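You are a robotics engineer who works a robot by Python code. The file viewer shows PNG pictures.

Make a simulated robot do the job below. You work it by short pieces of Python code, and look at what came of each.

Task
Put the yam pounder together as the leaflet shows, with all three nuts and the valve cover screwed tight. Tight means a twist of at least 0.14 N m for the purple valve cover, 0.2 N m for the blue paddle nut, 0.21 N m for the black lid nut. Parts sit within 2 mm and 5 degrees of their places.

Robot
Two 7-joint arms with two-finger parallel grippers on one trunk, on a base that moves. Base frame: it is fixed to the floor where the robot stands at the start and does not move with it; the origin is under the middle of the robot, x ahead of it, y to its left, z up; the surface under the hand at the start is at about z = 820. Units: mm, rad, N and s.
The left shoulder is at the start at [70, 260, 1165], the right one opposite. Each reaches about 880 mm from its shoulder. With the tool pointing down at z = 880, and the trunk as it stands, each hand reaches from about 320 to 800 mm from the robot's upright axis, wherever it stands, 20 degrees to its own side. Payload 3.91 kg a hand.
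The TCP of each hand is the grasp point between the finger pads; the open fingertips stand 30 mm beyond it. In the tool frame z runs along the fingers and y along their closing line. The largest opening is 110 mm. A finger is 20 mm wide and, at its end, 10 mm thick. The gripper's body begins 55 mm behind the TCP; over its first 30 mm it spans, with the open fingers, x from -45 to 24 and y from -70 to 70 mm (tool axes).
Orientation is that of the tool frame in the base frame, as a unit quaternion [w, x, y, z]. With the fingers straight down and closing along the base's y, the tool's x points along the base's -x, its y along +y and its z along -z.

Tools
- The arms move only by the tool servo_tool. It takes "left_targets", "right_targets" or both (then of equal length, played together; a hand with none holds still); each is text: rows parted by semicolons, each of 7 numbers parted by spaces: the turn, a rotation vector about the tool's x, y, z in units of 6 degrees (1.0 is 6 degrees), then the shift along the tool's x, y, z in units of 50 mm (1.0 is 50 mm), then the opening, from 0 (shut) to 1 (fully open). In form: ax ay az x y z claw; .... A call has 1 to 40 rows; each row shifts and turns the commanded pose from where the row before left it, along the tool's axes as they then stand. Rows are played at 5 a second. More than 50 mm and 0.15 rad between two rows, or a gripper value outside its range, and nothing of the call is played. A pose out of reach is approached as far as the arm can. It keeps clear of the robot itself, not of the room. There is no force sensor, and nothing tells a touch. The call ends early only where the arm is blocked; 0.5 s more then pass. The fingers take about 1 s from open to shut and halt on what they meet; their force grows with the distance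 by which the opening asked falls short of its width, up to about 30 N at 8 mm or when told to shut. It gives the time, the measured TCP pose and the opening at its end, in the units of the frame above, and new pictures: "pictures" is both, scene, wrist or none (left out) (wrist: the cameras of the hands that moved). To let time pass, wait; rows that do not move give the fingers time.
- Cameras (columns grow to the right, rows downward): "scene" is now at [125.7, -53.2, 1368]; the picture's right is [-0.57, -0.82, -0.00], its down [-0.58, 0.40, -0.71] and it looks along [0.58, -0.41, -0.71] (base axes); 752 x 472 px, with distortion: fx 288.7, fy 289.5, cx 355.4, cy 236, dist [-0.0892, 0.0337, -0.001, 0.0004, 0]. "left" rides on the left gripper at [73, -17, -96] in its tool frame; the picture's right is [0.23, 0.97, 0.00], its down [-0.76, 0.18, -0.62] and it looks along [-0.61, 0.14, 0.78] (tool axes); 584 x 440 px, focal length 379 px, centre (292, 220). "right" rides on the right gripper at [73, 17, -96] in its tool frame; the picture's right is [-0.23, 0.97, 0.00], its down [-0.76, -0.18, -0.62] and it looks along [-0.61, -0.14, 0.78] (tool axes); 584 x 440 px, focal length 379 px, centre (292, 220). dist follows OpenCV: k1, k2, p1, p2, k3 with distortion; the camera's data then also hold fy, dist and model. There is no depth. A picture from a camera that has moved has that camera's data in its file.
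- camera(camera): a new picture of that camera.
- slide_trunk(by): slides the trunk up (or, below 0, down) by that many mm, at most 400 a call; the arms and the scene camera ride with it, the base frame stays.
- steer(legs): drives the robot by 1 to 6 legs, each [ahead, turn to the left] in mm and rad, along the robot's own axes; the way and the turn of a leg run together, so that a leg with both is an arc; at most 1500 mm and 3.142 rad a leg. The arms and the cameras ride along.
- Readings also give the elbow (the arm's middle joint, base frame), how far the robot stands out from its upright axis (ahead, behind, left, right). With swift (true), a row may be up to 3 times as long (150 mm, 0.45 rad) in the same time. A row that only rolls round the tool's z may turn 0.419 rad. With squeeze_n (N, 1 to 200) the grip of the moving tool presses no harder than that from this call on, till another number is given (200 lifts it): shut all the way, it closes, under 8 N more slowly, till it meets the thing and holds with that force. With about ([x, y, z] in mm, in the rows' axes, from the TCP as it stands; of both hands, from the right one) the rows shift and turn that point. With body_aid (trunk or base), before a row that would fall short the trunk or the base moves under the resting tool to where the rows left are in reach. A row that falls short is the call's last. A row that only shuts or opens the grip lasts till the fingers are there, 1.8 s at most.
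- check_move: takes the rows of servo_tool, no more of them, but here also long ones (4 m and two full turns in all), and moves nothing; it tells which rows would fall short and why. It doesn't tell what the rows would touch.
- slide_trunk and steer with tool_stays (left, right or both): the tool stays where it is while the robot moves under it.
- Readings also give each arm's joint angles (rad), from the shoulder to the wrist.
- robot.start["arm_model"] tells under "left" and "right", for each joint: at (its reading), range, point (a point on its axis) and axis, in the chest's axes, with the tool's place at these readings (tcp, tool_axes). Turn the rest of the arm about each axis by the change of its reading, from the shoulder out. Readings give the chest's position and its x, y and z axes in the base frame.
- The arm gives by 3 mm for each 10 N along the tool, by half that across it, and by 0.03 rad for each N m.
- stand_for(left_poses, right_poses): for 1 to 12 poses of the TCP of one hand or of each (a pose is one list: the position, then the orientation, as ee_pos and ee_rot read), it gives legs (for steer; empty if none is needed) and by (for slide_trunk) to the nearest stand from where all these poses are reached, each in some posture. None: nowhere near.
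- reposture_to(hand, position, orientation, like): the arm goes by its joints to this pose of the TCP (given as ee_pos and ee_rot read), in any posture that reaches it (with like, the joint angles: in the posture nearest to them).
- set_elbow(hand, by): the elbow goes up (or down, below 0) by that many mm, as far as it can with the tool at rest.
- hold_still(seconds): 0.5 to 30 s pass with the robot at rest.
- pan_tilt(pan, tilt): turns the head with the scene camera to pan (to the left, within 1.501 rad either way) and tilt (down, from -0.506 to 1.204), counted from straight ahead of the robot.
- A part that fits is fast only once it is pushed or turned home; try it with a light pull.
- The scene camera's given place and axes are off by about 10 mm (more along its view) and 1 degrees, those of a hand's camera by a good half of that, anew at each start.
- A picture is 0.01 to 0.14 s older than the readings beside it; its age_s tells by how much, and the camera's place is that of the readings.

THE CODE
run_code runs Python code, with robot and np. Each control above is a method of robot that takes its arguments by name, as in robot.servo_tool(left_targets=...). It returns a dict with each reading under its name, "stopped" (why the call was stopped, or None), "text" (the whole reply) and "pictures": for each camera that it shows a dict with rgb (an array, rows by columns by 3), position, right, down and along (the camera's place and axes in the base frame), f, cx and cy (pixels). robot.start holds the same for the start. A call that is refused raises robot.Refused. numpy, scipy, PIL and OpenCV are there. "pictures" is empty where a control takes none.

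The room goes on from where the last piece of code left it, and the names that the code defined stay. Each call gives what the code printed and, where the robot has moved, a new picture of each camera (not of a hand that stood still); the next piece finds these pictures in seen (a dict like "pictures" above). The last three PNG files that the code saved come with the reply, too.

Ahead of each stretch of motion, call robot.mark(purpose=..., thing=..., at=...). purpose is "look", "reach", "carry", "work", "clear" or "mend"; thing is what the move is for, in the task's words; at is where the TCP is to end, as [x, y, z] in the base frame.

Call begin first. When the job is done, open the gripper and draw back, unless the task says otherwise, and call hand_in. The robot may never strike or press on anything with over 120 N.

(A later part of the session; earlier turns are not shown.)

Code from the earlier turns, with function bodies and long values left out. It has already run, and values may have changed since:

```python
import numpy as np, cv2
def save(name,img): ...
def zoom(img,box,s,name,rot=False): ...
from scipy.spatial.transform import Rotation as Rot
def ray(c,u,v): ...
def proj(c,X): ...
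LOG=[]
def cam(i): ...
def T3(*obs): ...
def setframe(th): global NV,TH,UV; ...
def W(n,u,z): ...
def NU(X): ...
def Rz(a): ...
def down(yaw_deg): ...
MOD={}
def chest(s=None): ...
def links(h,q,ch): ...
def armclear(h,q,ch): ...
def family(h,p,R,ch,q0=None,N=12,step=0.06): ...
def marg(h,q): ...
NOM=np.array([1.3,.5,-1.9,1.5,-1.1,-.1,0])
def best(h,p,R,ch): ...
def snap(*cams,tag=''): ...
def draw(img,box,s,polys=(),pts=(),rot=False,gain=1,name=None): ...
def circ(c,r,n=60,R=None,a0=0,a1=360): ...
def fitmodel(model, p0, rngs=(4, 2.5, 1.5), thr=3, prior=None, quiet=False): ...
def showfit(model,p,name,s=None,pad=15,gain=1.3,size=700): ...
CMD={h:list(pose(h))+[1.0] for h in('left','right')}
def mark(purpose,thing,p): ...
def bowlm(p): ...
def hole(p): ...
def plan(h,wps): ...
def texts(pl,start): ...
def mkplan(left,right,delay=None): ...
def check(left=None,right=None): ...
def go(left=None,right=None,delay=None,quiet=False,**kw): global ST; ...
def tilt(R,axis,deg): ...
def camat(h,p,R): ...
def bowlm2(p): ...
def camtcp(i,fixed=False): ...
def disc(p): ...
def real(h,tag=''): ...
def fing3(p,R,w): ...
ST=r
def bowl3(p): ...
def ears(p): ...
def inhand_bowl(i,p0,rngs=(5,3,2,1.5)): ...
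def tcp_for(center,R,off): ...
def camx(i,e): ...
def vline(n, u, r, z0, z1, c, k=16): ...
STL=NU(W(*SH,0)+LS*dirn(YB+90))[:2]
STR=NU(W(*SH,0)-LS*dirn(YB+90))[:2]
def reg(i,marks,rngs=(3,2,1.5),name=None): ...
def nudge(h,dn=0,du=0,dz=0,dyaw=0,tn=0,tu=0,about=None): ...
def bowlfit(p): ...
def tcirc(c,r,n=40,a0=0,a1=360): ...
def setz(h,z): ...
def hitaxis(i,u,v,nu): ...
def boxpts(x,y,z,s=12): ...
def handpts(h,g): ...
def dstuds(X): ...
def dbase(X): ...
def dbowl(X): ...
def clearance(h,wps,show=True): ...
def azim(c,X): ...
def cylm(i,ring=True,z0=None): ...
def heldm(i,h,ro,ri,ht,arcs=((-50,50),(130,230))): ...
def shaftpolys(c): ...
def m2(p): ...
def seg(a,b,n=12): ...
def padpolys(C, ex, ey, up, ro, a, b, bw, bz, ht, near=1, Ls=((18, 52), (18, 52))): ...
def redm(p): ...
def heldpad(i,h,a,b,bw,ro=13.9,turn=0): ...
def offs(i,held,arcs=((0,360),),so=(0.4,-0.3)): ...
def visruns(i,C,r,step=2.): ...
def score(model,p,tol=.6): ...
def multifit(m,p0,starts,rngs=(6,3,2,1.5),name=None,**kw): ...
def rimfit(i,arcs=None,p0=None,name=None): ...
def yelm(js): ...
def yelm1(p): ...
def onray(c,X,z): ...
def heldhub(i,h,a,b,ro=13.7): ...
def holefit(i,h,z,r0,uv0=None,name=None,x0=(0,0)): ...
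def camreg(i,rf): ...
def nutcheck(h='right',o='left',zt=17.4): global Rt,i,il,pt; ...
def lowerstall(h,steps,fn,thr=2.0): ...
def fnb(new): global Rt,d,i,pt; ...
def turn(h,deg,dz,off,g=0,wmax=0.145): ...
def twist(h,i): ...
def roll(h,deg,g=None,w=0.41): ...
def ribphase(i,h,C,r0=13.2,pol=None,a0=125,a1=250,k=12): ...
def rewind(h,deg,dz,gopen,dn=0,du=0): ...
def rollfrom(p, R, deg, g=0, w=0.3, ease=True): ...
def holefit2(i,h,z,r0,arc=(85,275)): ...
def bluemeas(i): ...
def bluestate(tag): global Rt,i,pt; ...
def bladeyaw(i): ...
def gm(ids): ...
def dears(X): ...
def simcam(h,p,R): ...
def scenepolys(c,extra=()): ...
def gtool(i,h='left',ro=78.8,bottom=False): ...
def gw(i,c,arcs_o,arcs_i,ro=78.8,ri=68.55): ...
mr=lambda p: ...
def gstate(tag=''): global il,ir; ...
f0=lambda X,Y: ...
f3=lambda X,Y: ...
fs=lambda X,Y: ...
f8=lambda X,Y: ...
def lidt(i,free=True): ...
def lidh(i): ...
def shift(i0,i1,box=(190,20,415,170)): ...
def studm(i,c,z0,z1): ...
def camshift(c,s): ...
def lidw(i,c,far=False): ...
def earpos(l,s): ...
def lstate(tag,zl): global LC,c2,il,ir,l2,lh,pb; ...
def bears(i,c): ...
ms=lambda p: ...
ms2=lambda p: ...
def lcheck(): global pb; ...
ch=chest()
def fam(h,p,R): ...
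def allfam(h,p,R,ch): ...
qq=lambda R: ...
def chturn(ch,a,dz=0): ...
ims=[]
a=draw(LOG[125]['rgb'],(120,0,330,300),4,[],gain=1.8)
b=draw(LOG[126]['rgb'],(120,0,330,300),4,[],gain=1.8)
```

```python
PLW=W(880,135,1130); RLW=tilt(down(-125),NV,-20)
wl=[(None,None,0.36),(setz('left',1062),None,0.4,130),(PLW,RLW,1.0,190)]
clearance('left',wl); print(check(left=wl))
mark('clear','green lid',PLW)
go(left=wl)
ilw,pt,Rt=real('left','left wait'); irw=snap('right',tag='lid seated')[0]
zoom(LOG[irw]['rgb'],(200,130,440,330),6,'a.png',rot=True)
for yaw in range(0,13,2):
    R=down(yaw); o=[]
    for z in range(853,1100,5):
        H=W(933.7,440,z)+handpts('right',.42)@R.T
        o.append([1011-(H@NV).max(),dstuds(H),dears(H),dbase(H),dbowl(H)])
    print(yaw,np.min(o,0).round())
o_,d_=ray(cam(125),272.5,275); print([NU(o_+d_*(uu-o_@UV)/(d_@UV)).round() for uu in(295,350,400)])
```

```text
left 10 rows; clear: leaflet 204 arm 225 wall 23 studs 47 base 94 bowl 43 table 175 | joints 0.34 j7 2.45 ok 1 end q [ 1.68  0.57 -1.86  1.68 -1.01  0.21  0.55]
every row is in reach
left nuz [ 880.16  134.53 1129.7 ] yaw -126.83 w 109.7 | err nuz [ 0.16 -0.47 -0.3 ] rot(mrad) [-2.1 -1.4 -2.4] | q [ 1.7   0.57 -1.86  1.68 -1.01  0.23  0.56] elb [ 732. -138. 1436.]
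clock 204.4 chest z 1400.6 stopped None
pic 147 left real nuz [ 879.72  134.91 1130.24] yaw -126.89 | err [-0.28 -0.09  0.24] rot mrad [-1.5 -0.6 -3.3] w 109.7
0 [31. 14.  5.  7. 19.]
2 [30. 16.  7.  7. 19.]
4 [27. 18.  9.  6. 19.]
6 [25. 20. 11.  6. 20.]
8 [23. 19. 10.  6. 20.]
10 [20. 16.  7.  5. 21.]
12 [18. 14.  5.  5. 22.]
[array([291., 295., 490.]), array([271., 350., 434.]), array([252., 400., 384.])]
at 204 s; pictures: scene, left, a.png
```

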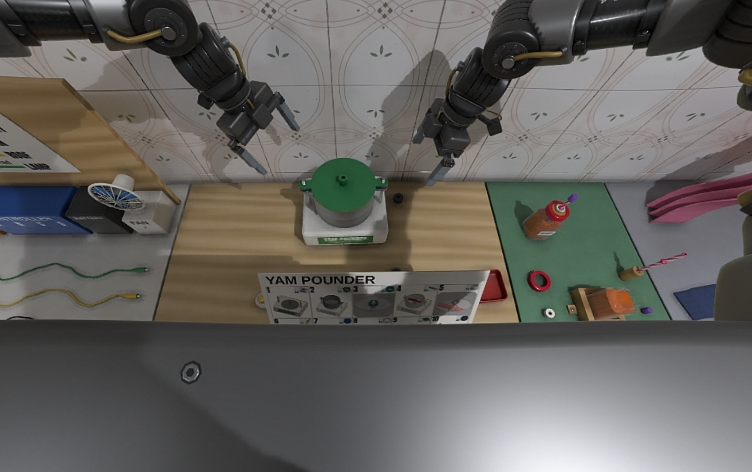

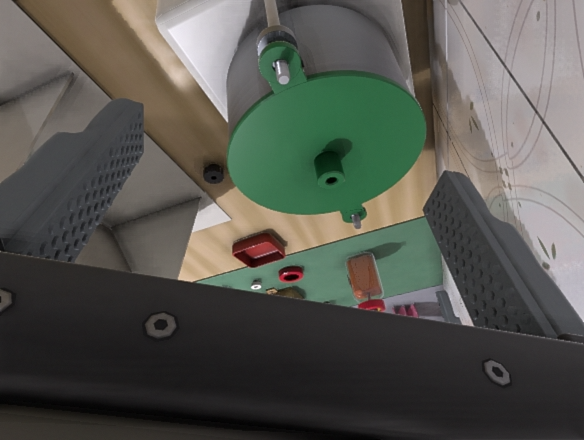

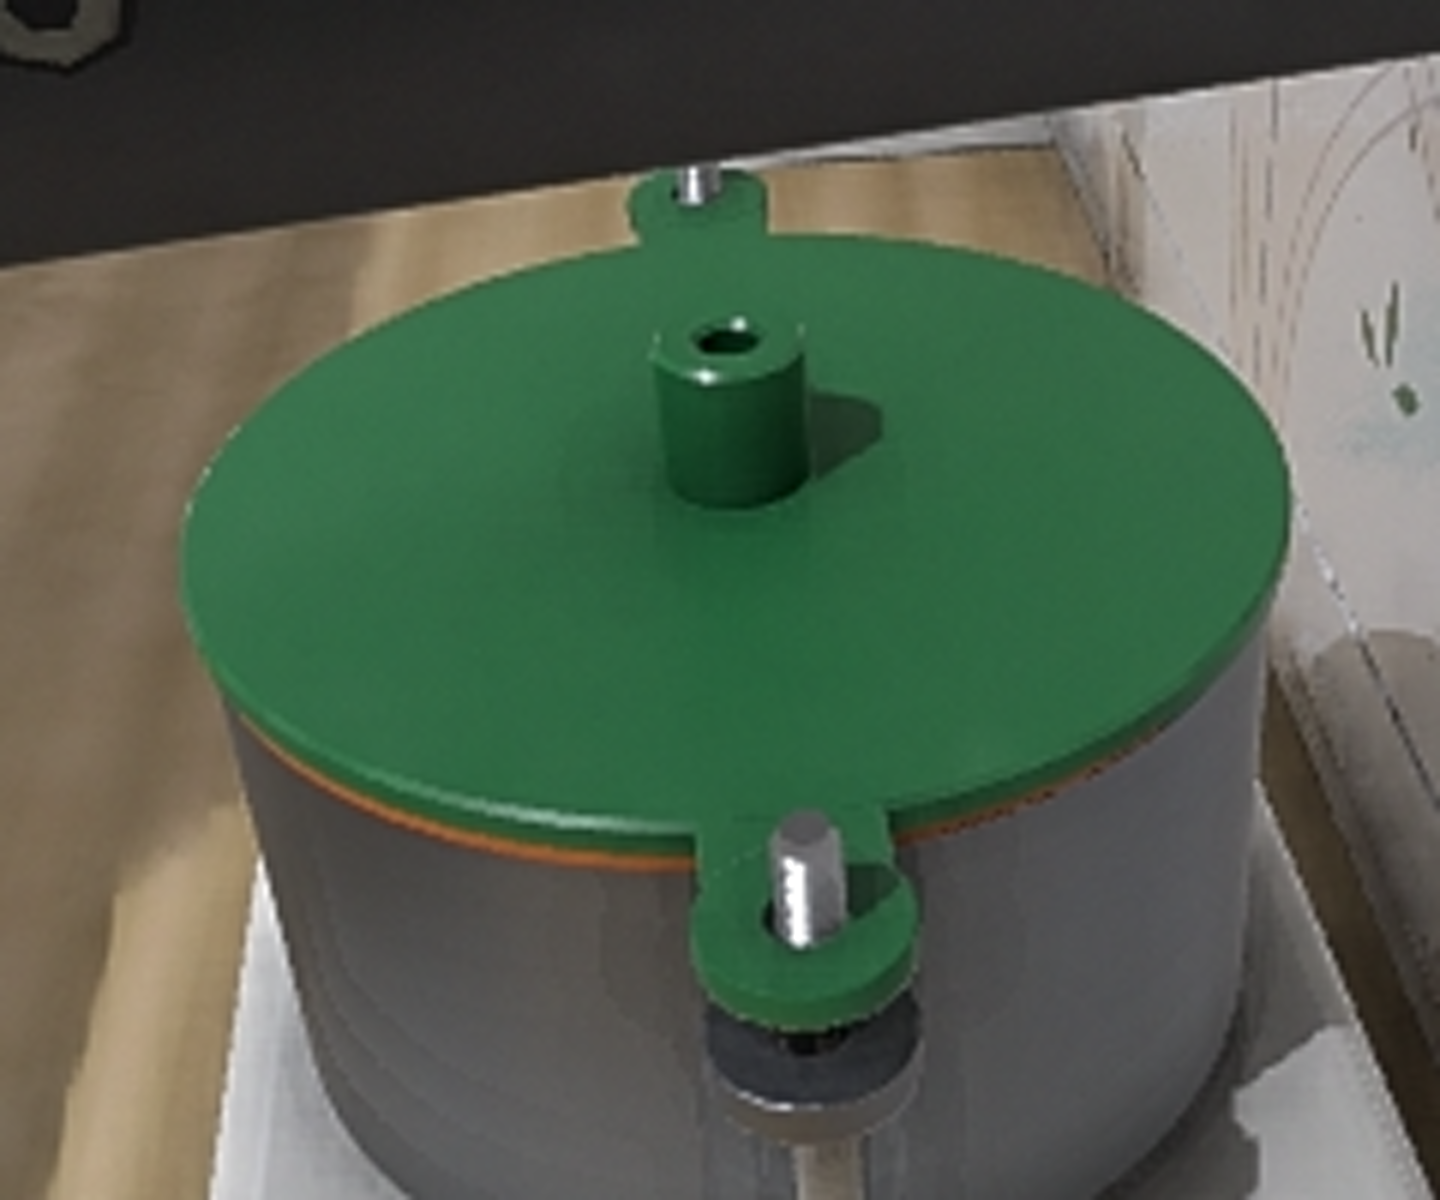

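```python
ZL=991.6
def shiftcam(c,e):
    d=dict(c); d['position']=np.array(c['position'])+W(*e[:3]); return d
def runs(i,c,C,r,a0,a1,step=3.):
    a=np.arange(a0,a1+.01,step); return circ(C,r,len(a),a0=a0,a1=a1)
cL,cR=cam(ilw),cam(irw)
def lidfull(p):
    eL,eR=p[:3],p[3:6]; yaw,R_,td,re,sRn,sRu,sLn,sLu,zt,rt,hb_=p[6:]
    C=W(873,276.4,ZL); out=[]; ea=[W(*earpos([873,276.4,0,yaw],s),ZL) for s in(1,-1)]
    for i,c,sg in((irw,shiftcam(cR,eR),1),(ilw,shiftcam(cL,eL),-1)):
        az=azim(c,C)
        far=[(az+95,az+168),(az+192,az+265)] if sg>0 else [(az+95,80+360*(az>90)),(100+360*(az>90),az+265)]
        out+=[(i,c,circ(C-[0,0,.5],R_,25,a0=a0,a1=a1),None) for a0,a1 in far]
        near=[(az-60,78),(102,az+60)] if sg>0 else [(az-60,(258 if az>90 else -102)),((282 if az>90 else -78),az+60)]
        out+=[(i,c,circ(C-[0,0,td],R_,20,a0=a0,a1=a1),None) for a0,a1 in near]
        En,Ef=(ea[0],ea[1]) if sg>0 else (ea[1],ea[0])
        out+=[(i,c,circ(En-[0,0,5],re,16,a0=az-60,a1=az+60),None),(i,c,circ(Ef-[0,0,.3],re,8,a0=az+100,a1=az+140),None),(i,c,circ(Ef-[0,0,.3],re,8,a0=az+220,a1=az+260),None)]
        out+=[(i,c,L,None) for s in((sRn,sRu),(sLn,sLu)) for L in vline(s[0],s[1],4,ZL+2,ZL+(10 if (sg<0 or s[1]>300) else 6),c,8)]
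        s=(sRn,sRu) if sg>0 else (sLn,sLu)
        out+=[(i,c,circ(W(*s,zt),rt,12,a0=az+120,a1=az+240),None)]
        if sg<0: out+=[(i,c,circ(W(sRn,sRu,zt),rt,8,a0=az+130,a1=az+230),None)]
        out+=[(i,c,circ(C+[0,0,hb_-1],4.45,20),[0,1,0]),(i,c,circ(C,11,12,a0=az-70,a1=az+70),None)]+[(i,c,L,None) for L in vline(873,276.4,11,ZL+3,ZL+18,c,8)]
    return out
print(azim(cL,W(873,276,990)),azim(cR,W(873,276,990)))
p0=[0,0,0,0,0,0,1.2,80.3,5.3,12.9,875.7,374.0,871.6,178.6,1004.5,3,22]
pf=fitmodel(lidfull,p0,rngs=(4,3,2,1.5),thr=2,prior=[3]*6+[1,.5,.5,.3,1,1,1,1,2,.3,1])
showfit(lidfull,pf,'a.png',size=1050,pad=8)
```

```text
-82.32367472437141 90.85697694052479
fit [   0.4    -3.4     0.57    0.28    0.12    0.12    1.     80.42    5.18   13.04  875.54  374.72  871.75  179.6  1005.02    2.91   22.39] n 434 med 0.12 sd [0.07 0.43 0.4  0.05 0.52 0.34 0.05 0.17 0.14 0.15 0.07 0.22 0.07 0.24 0.2  0.2  0.13]
at 204 s; pictures: none, as the robot has not moved
```

```python
by={}
for i_,c_,P_,pol_ in lidfull(pf): by.setdefault(i_,[]).append(proj(c_,P_))
draw(LOG[irw]['rgb'],(210,145,425,315),7,by[irw],gain=1.3,name='a.png',rot=True)
draw(LOG[ilw]['rgb'],(215,30,440,240),7,by[ilw],gain=1.3,name='b.png',rot=True)
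ims=[]
for k in(137,145,72,121):
    c=cam(k); uv=proj(c,W(933.7,440,830))[0]; x0,y0=int(uv[0]-35),max(0,int(uv[1]-35)); x0=min(x0,LOG[k]['rgb'].shape[1]-70)
    ims.append(draw(LOG[k]['rgb'],(x0,y0,x0+70,y0+70),6,[proj(c,circ(W(933.7,440,835.5),r)) for r in(14,4.3)],gain=1.8))
save('c.png',np.hstack(ims))
```

```text
at 204 s; pictures: a.png, b.png, c.png
```

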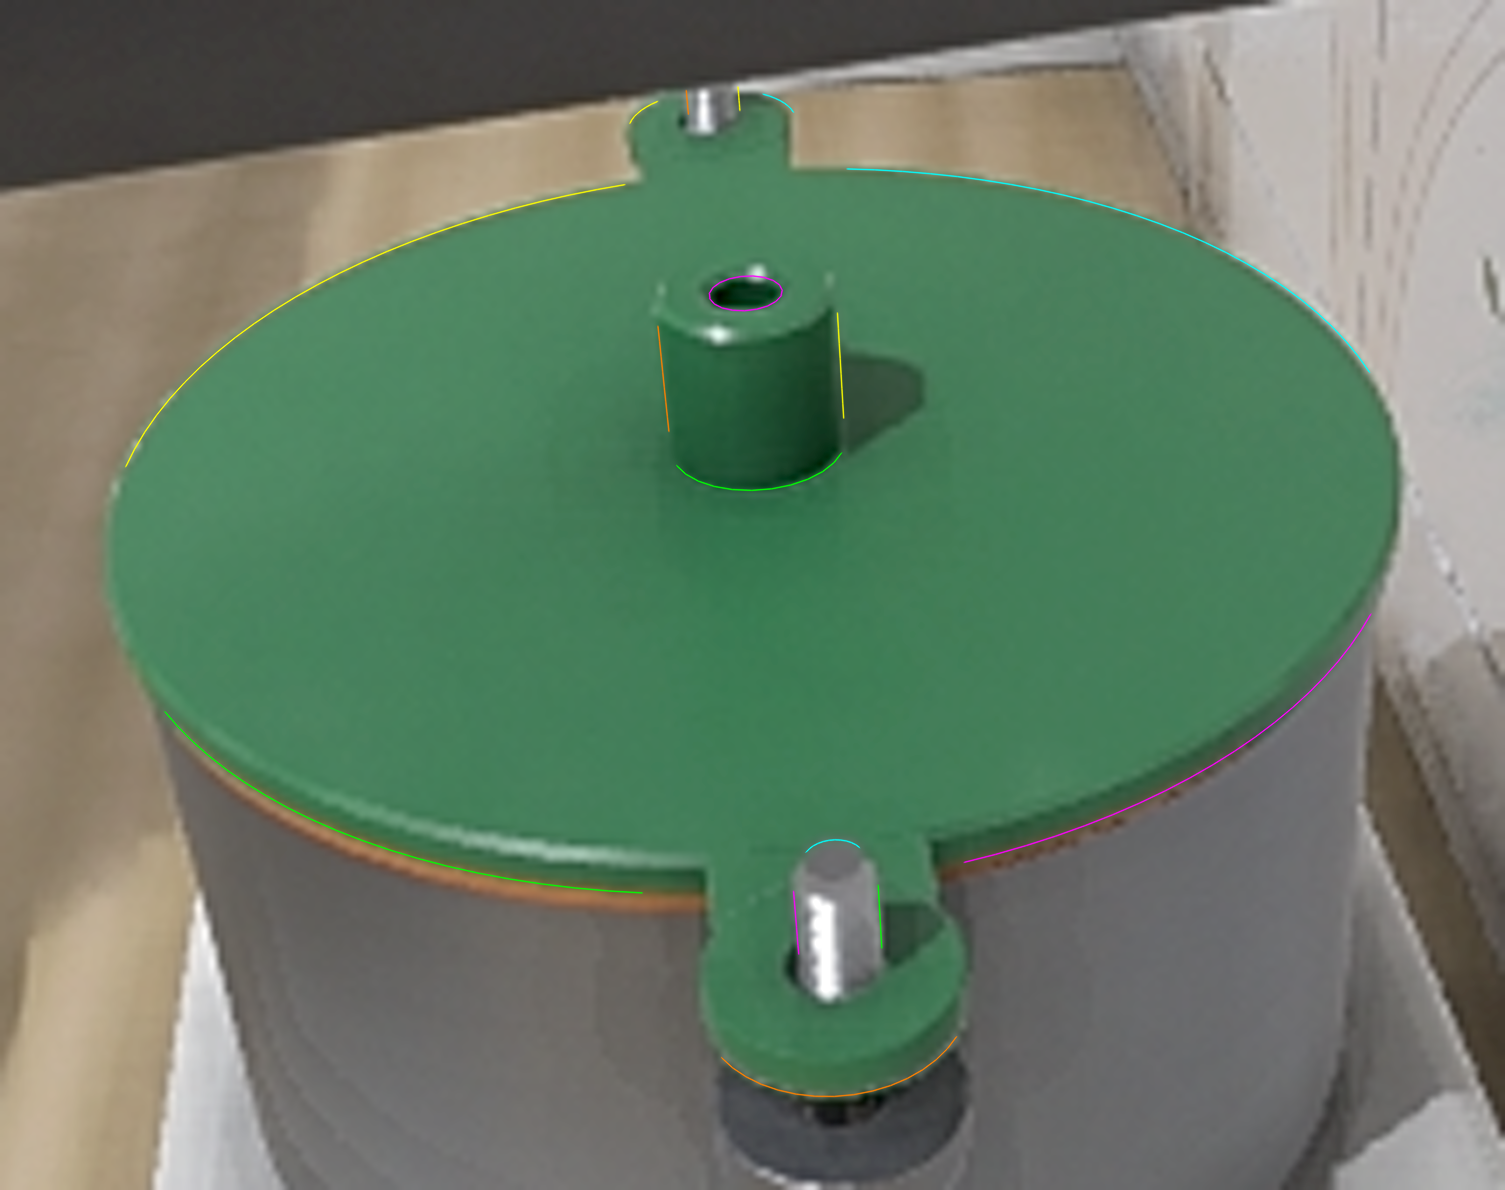

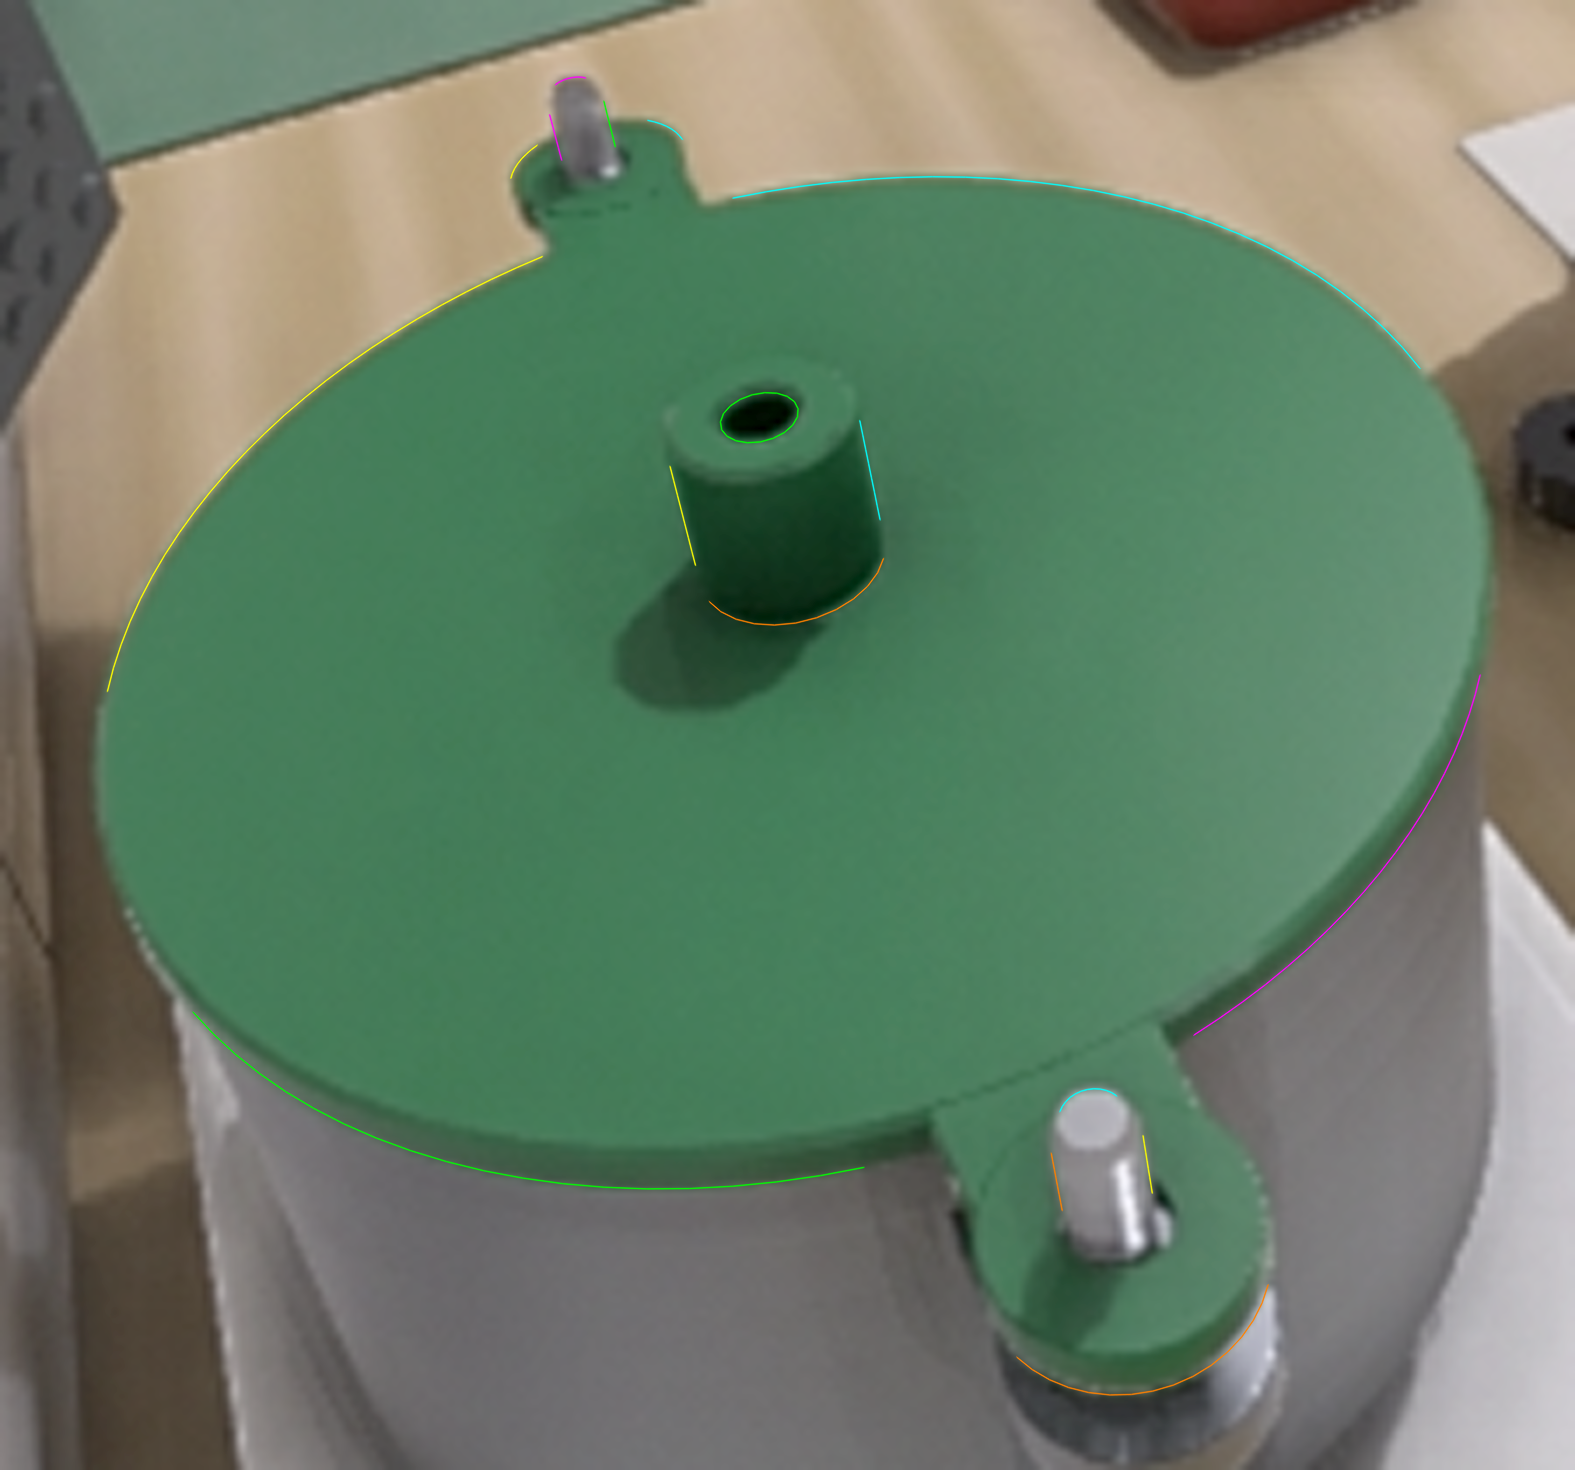

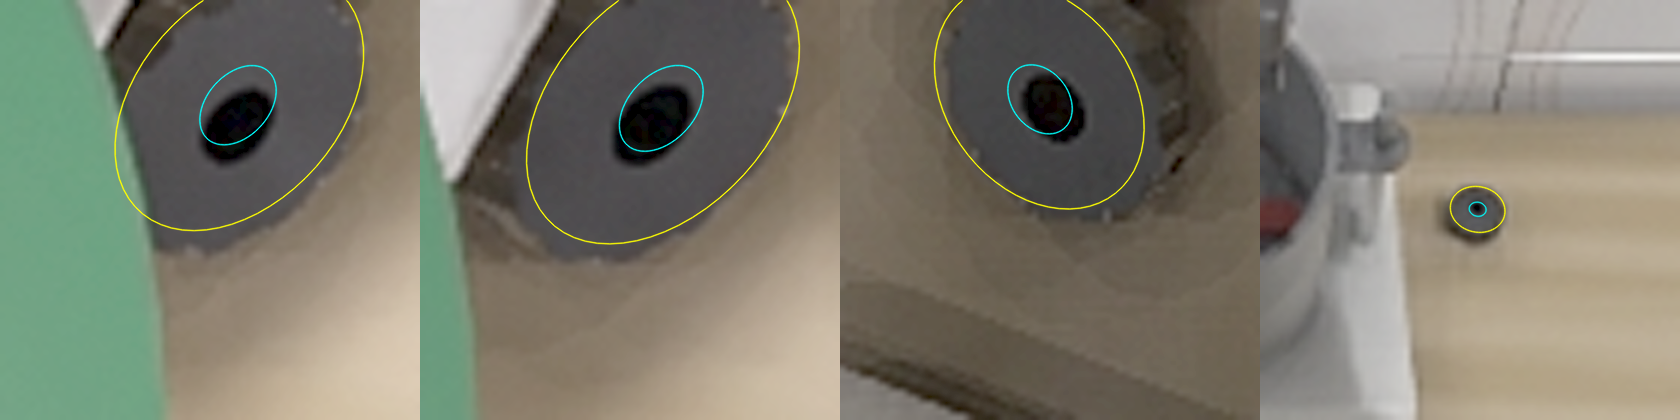

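```python
SR=np.array([875.5,374.5]); SL=np.array([871.75,179.3]); ZTIP=1005.0; LIDC=np.array([873,276.4,ZL])
RN=down(6); pn=W(932,441,853)
wr=[(W(915,462,1060),down(35),0.6,200),(W(931,445,1005),RN,0.45,200),(pn+[0,0,47],RN,0.42,150)]
clearance('right',wr); print(check(right=wr))
print('ears',min(dears(p+handpts('right',g)@R.T) for p,R,g in plan('right',wr)))
mark('reach','black lid nut',pn)
go(right=wr)
i,pt,Rt=real('right','above nut1')
draw(LOG[i]['rgb'],(230,60,360,190),10,[proj(cam(i),circ(W(932,440,835.5),r)) for r in(14,4.3)],gain=1.8,name='a.png')
```

```text
right 16 rows; clear: leaflet 194 arm 182 wall 18 studs 19 base 7 bowl 20 table 51 | joints 0.33 j7 0.56 ok 1 end q [ 1.3   0.01 -2.13  0.74 -0.99  0.2   2.31]
every row is in reach
ears 9.9673032190986
right nuz [931.11 439.17 901.9 ] yaw 5.75 w 45.9 | err nuz [-0.89 -1.83  1.9 ] rot(mrad) [-1.5  2.4 -4.4] | q [ 1.29  0.01 -2.11  0.72 -1.    0.19  2.3 ] elb [ 750.  534. 1285.]
clock 208.1 chest z 1404.3 stopped None
pic 149 right real nuz [931.52 438.42 902.33] yaw 5.71 | err [-0.48 -2.58  2.33] rot mrad [-0.3  0.9 -5. ] w 45.9
at 208 s; pictures: scene, right, a.png
```

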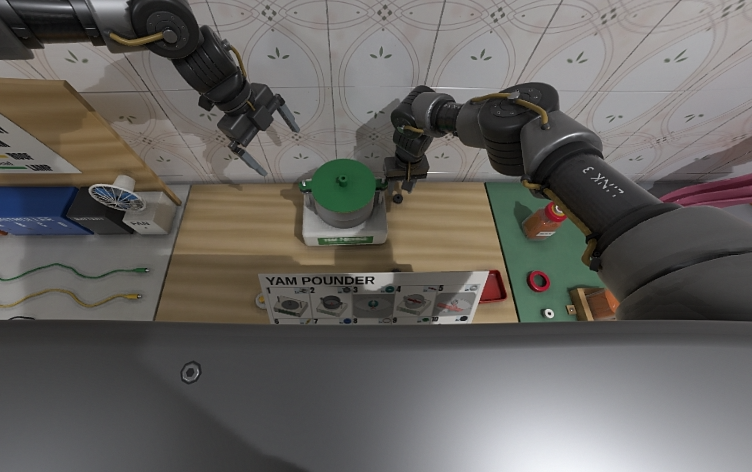

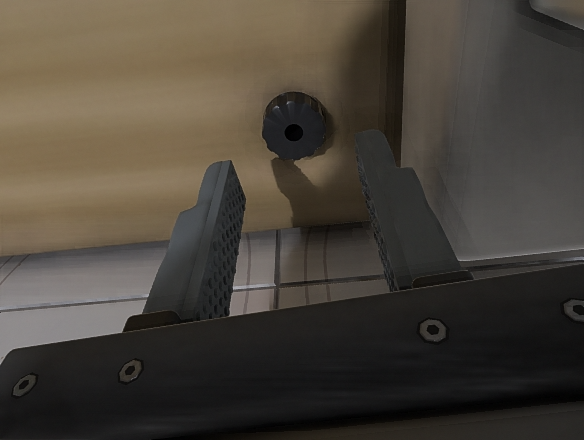

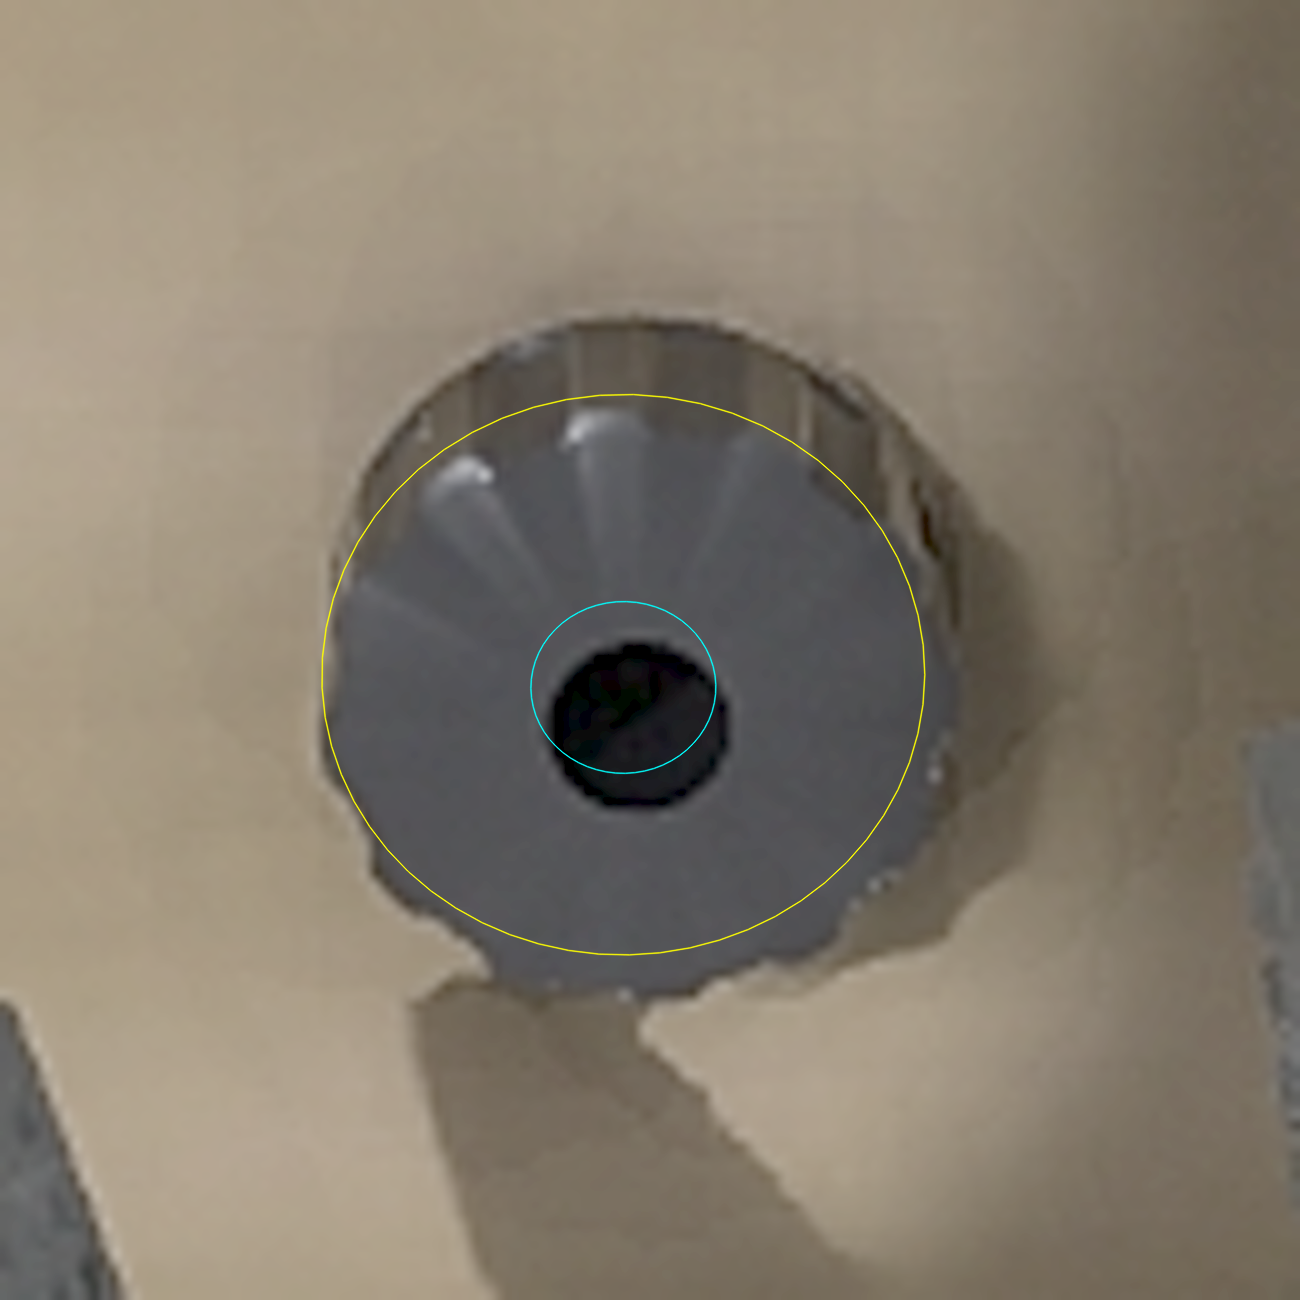

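```python
obs=[]
for k,z0 in((i,0),(137,0),(145,0),(72,0),(140,0)):
    c=cam(k); m=lambda p:[(k,c,circ(W(p[0],p[1],835.5),4.3,30),[1/3]*3)]
    p=multifit(m,[932,440],[np.array([a,b]) for a in(-2,0,2) for b in(-1.5,1.5)],rngs=(4,2.5,1.5)); uv=proj(c,W(*p,835.5))[0]; obs.append((k,*uv))
    if k==i: pN=p
X,e=T3(*obs); print(NU(X),e)
pc,Rcm=camtcp(i); print('in tool',Rcm.T@(W(*pN,835.5)-pc), 'real',NU(pt))
# shape: top ring and lower edge
c=cam(i); C=W(*pN,835.5); az=azim(c,C)
draw(LOG[i]['rgb'],(250,80,340,170),14,[proj(c,circ(C,13.5)),proj(c,circ(C,14.5)),proj(c,circ(C-[0,0,12],14.5,a0=az-80,a1=az+80)),proj(c,circ(C-[0,0,17],13.5,a0=az-80,a1=az+80))],gain=2,name='a.png')
```

```text
multifit [934.09 439.53] (np.int64(30), 30)
multifit [931.59 441.45] (np.int64(30), 30)
multifit [931.96 440.17] (np.int64(30), 30)
multifit [931.78 439.65] (np.int64(30), 30)
multifit [930.74 438.25] (np.int64(30), 30)
[931.8  439.41 836.85] [1.5, 1.1, 0.2, 0.7, 2.0]
in tool [-2.29 -1.55 66.94] real [931.52 438.42 902.33]
at 208 s; pictures: a.png
```

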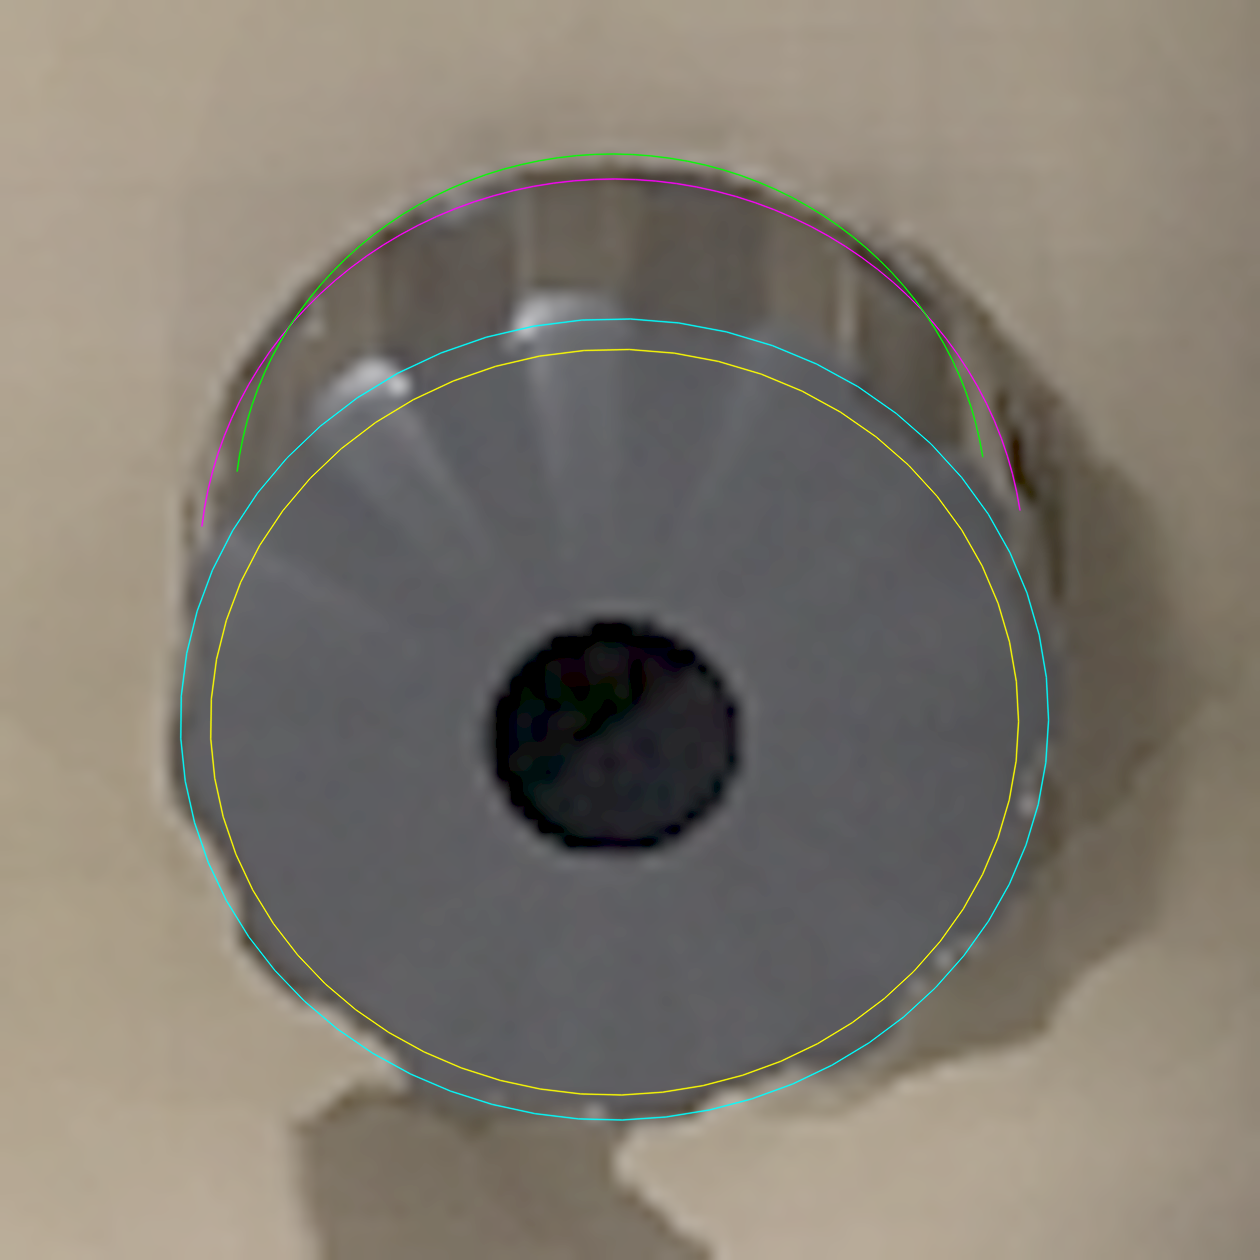

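```python
p0,R0,_=CMD['right']; d=Rcm@np.array([-1.9,-1.45,0]); d[2]=0
p1=p0+d+[0,0,-49.3]
mark('reach','black lid nut',p1)
go(right=[(p0+d+[0,0,-26],None,0.40,130),(p1,None,0.38,55),(None,None,0)])
i,pt,Rt=real('right','nut1 gripped')
zt=pt[2]-836.3; hN=holefit(i,'right',zt,4.3,name='a.png'); print('top at tool z',zt,hN)
```

```text
right nuz [933.27 443.07 851.1 ] yaw 5.75 w 28.8 | err nuz [-0.76  0.82  0.4 ] rot(mrad) [ 5.4 -3.3 -4.4] | q [ 1.14 -0.16 -2.37  0.3  -0.87  0.48  2.26] elb [ 714.  481. 1228.]
clock 210.3 chest z 1404.3 stopped None
pic 150 right real nuz [934.02 441.86 851.89] yaw 5.70 | err [-0.02 -0.4   1.19] rot mrad [ 5.4 -3.5 -5.3] w 28.8
multifit [ 1.19 -0.22  4.33] (np.int64(40), 40)
top at tool z 15.590839015540041 [ 1.19 -0.22  4.33]
at 210 s; pictures: scene, right, a.png
```

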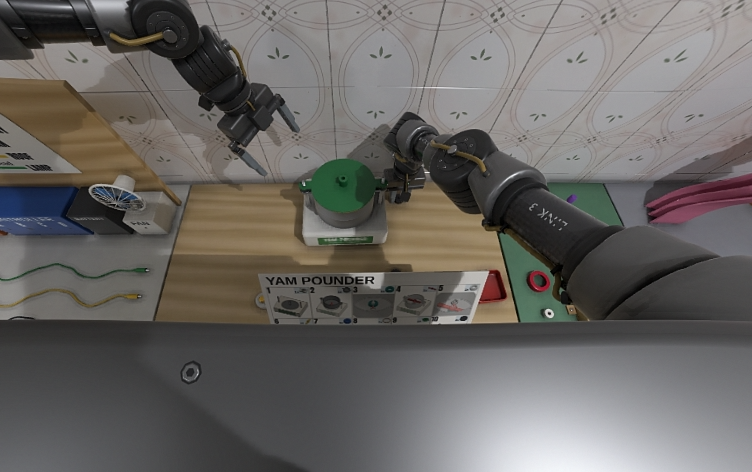

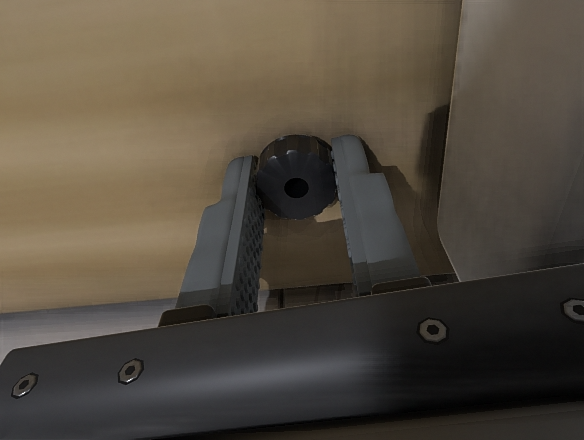

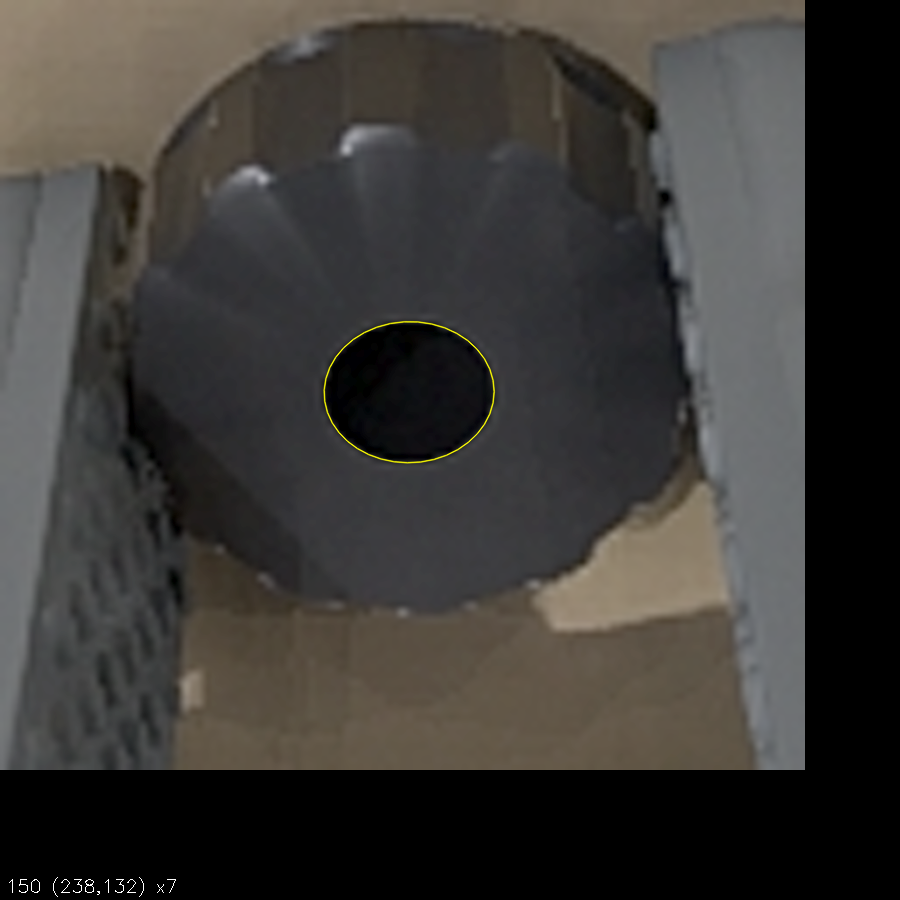

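```python
NO=np.array([0.9,-0.2,16.0]); NH=18.0
def arcpath(P,yaws,g,v=240):
    # rows along a polyline with the yaw spread over it, at most 0.145 rad a row
    out=[]
    for (a,ya),(b,yb) in zip(zip(P[:-1],yaws[:-1]),zip(P[1:],yaws[1:])):
        n=max(1,int(np.ceil(max(abs(np.radians(yb-ya))/0.146,np.linalg.norm(b-a)/min(48,v*.2)))))
        out+=[(a+(b-a)*k/n,down(ya+(yb-ya)*k/n),g,240,0.15) for k in range(1,n+1)]
    return out
p0=CMD['right'][0]; RS=down(310); ph=W(*SR,ZTIP+9+NH)-RS@NO
wr=[(p0+W(-0.5,1,25),None,0,110),(W(931,446,975),None,0,200)]+arcpath([W(931,446,975),W(895,440,1030),W(877,415,1066),np.r_[ph[:2],1070],ph+[0,0,8]],[6,64,147,272,310],0)+[(ph,RS,0,40)]
clearance('right',wr); print(check(right=[w for w in wr[::3]]+[wr[-1]]))
sq=plan('right',wr); print('ears',min(dears(p+handpts('right',.27)@R.T) for p,R,g in sq),'nut-studs',min(dears(p+tcirc(NO+[0,0,NH],15)@R.T) for p,R,g in sq[:-3]))
HL=CMD['left'][0]+handpts('left',1)@CMD['left'][1].T
from scipy.spatial import cKDTree
print('to left hand',min(cKDTree(HL).query(p+handpts('right',.27)@R.T)[0].min() for p,R,g in sq))
```

```text
right 43 rows; clear: leaflet 186 arm 135 wall 13 studs 16 base 12 bowl 22 table 8 | joints 0.02 j7 0.67 ok 1 end q [ 1.85 -0.1  -2.55  1.48 -0.58  0.35 -2.24]
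every row is in reach
ears 10.142365036567714 nut-studs 24.65368857959963
to left hand 67.51128705794224
at 210 s; pictures: scene
```

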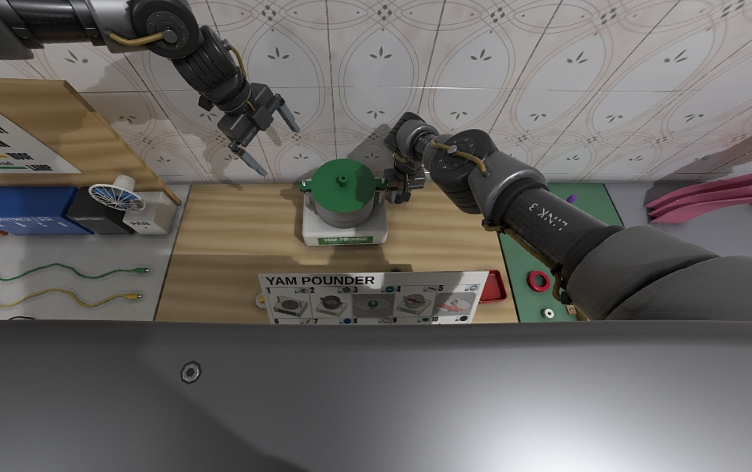

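```python
RS=down(298); ph=W(*SR,ZTIP+9+NH)-RS@NO
wr=[(p0+W(-0.5,1,18),None,0,110),(W(931,446,975),None,0,200)]+arcpath([W(931,446,975),W(893,440,1030),W(875,415,1066),np.r_[ph[:2],1068],ph],[6,64,147.5,247.8,298],0)
clearance('right',wr)
mark('carry','black lid nut',ph-[0,0,17])
go(right=wr)
i,pt,Rt=real('right','nut1 hover'); il=snap('left',tag='nut1 hover')[0]
hN=holefit(i,'right',16.0,4.3)
draw(LOG[il]['rgb'],(310,180,410,280),12,[],gain=1.5,name='a.png',rot=True)
```

```text
right 40 rows; clear: leaflet 185 arm 138 wall 14 studs 16 base 15 bowl 22 table 11 | joints 0.02 j7 0.68 ok 1 end q [ 1.85 -0.1  -2.55  1.48 -0.58  0.35 -2.03]
right nuz [ 876.16  374.14 1049.7 ] yaw -62.14 w 28.8 | err nuz [ 0.06 -1.06  1.7 ] rot(mrad) [ 0.   0.  -2.4] | q [ 1.71  0.02 -2.24  1.41 -0.93  0.24 -2.22] elb [ 764.  545. 1443.]
clock 218.8 chest z 1408.0 stopped None
pic 151 right real nuz [ 876.87  373.61 1049.68] yaw -62.12 | err [ 0.77 -1.6   1.68] rot mrad [ 1.1 -1.2 -2.2] w 28.8
multifit [ 1.02 -0.29  4.37] (np.int64(40), 40)
at 219 s; pictures: scene, right, a.png
```

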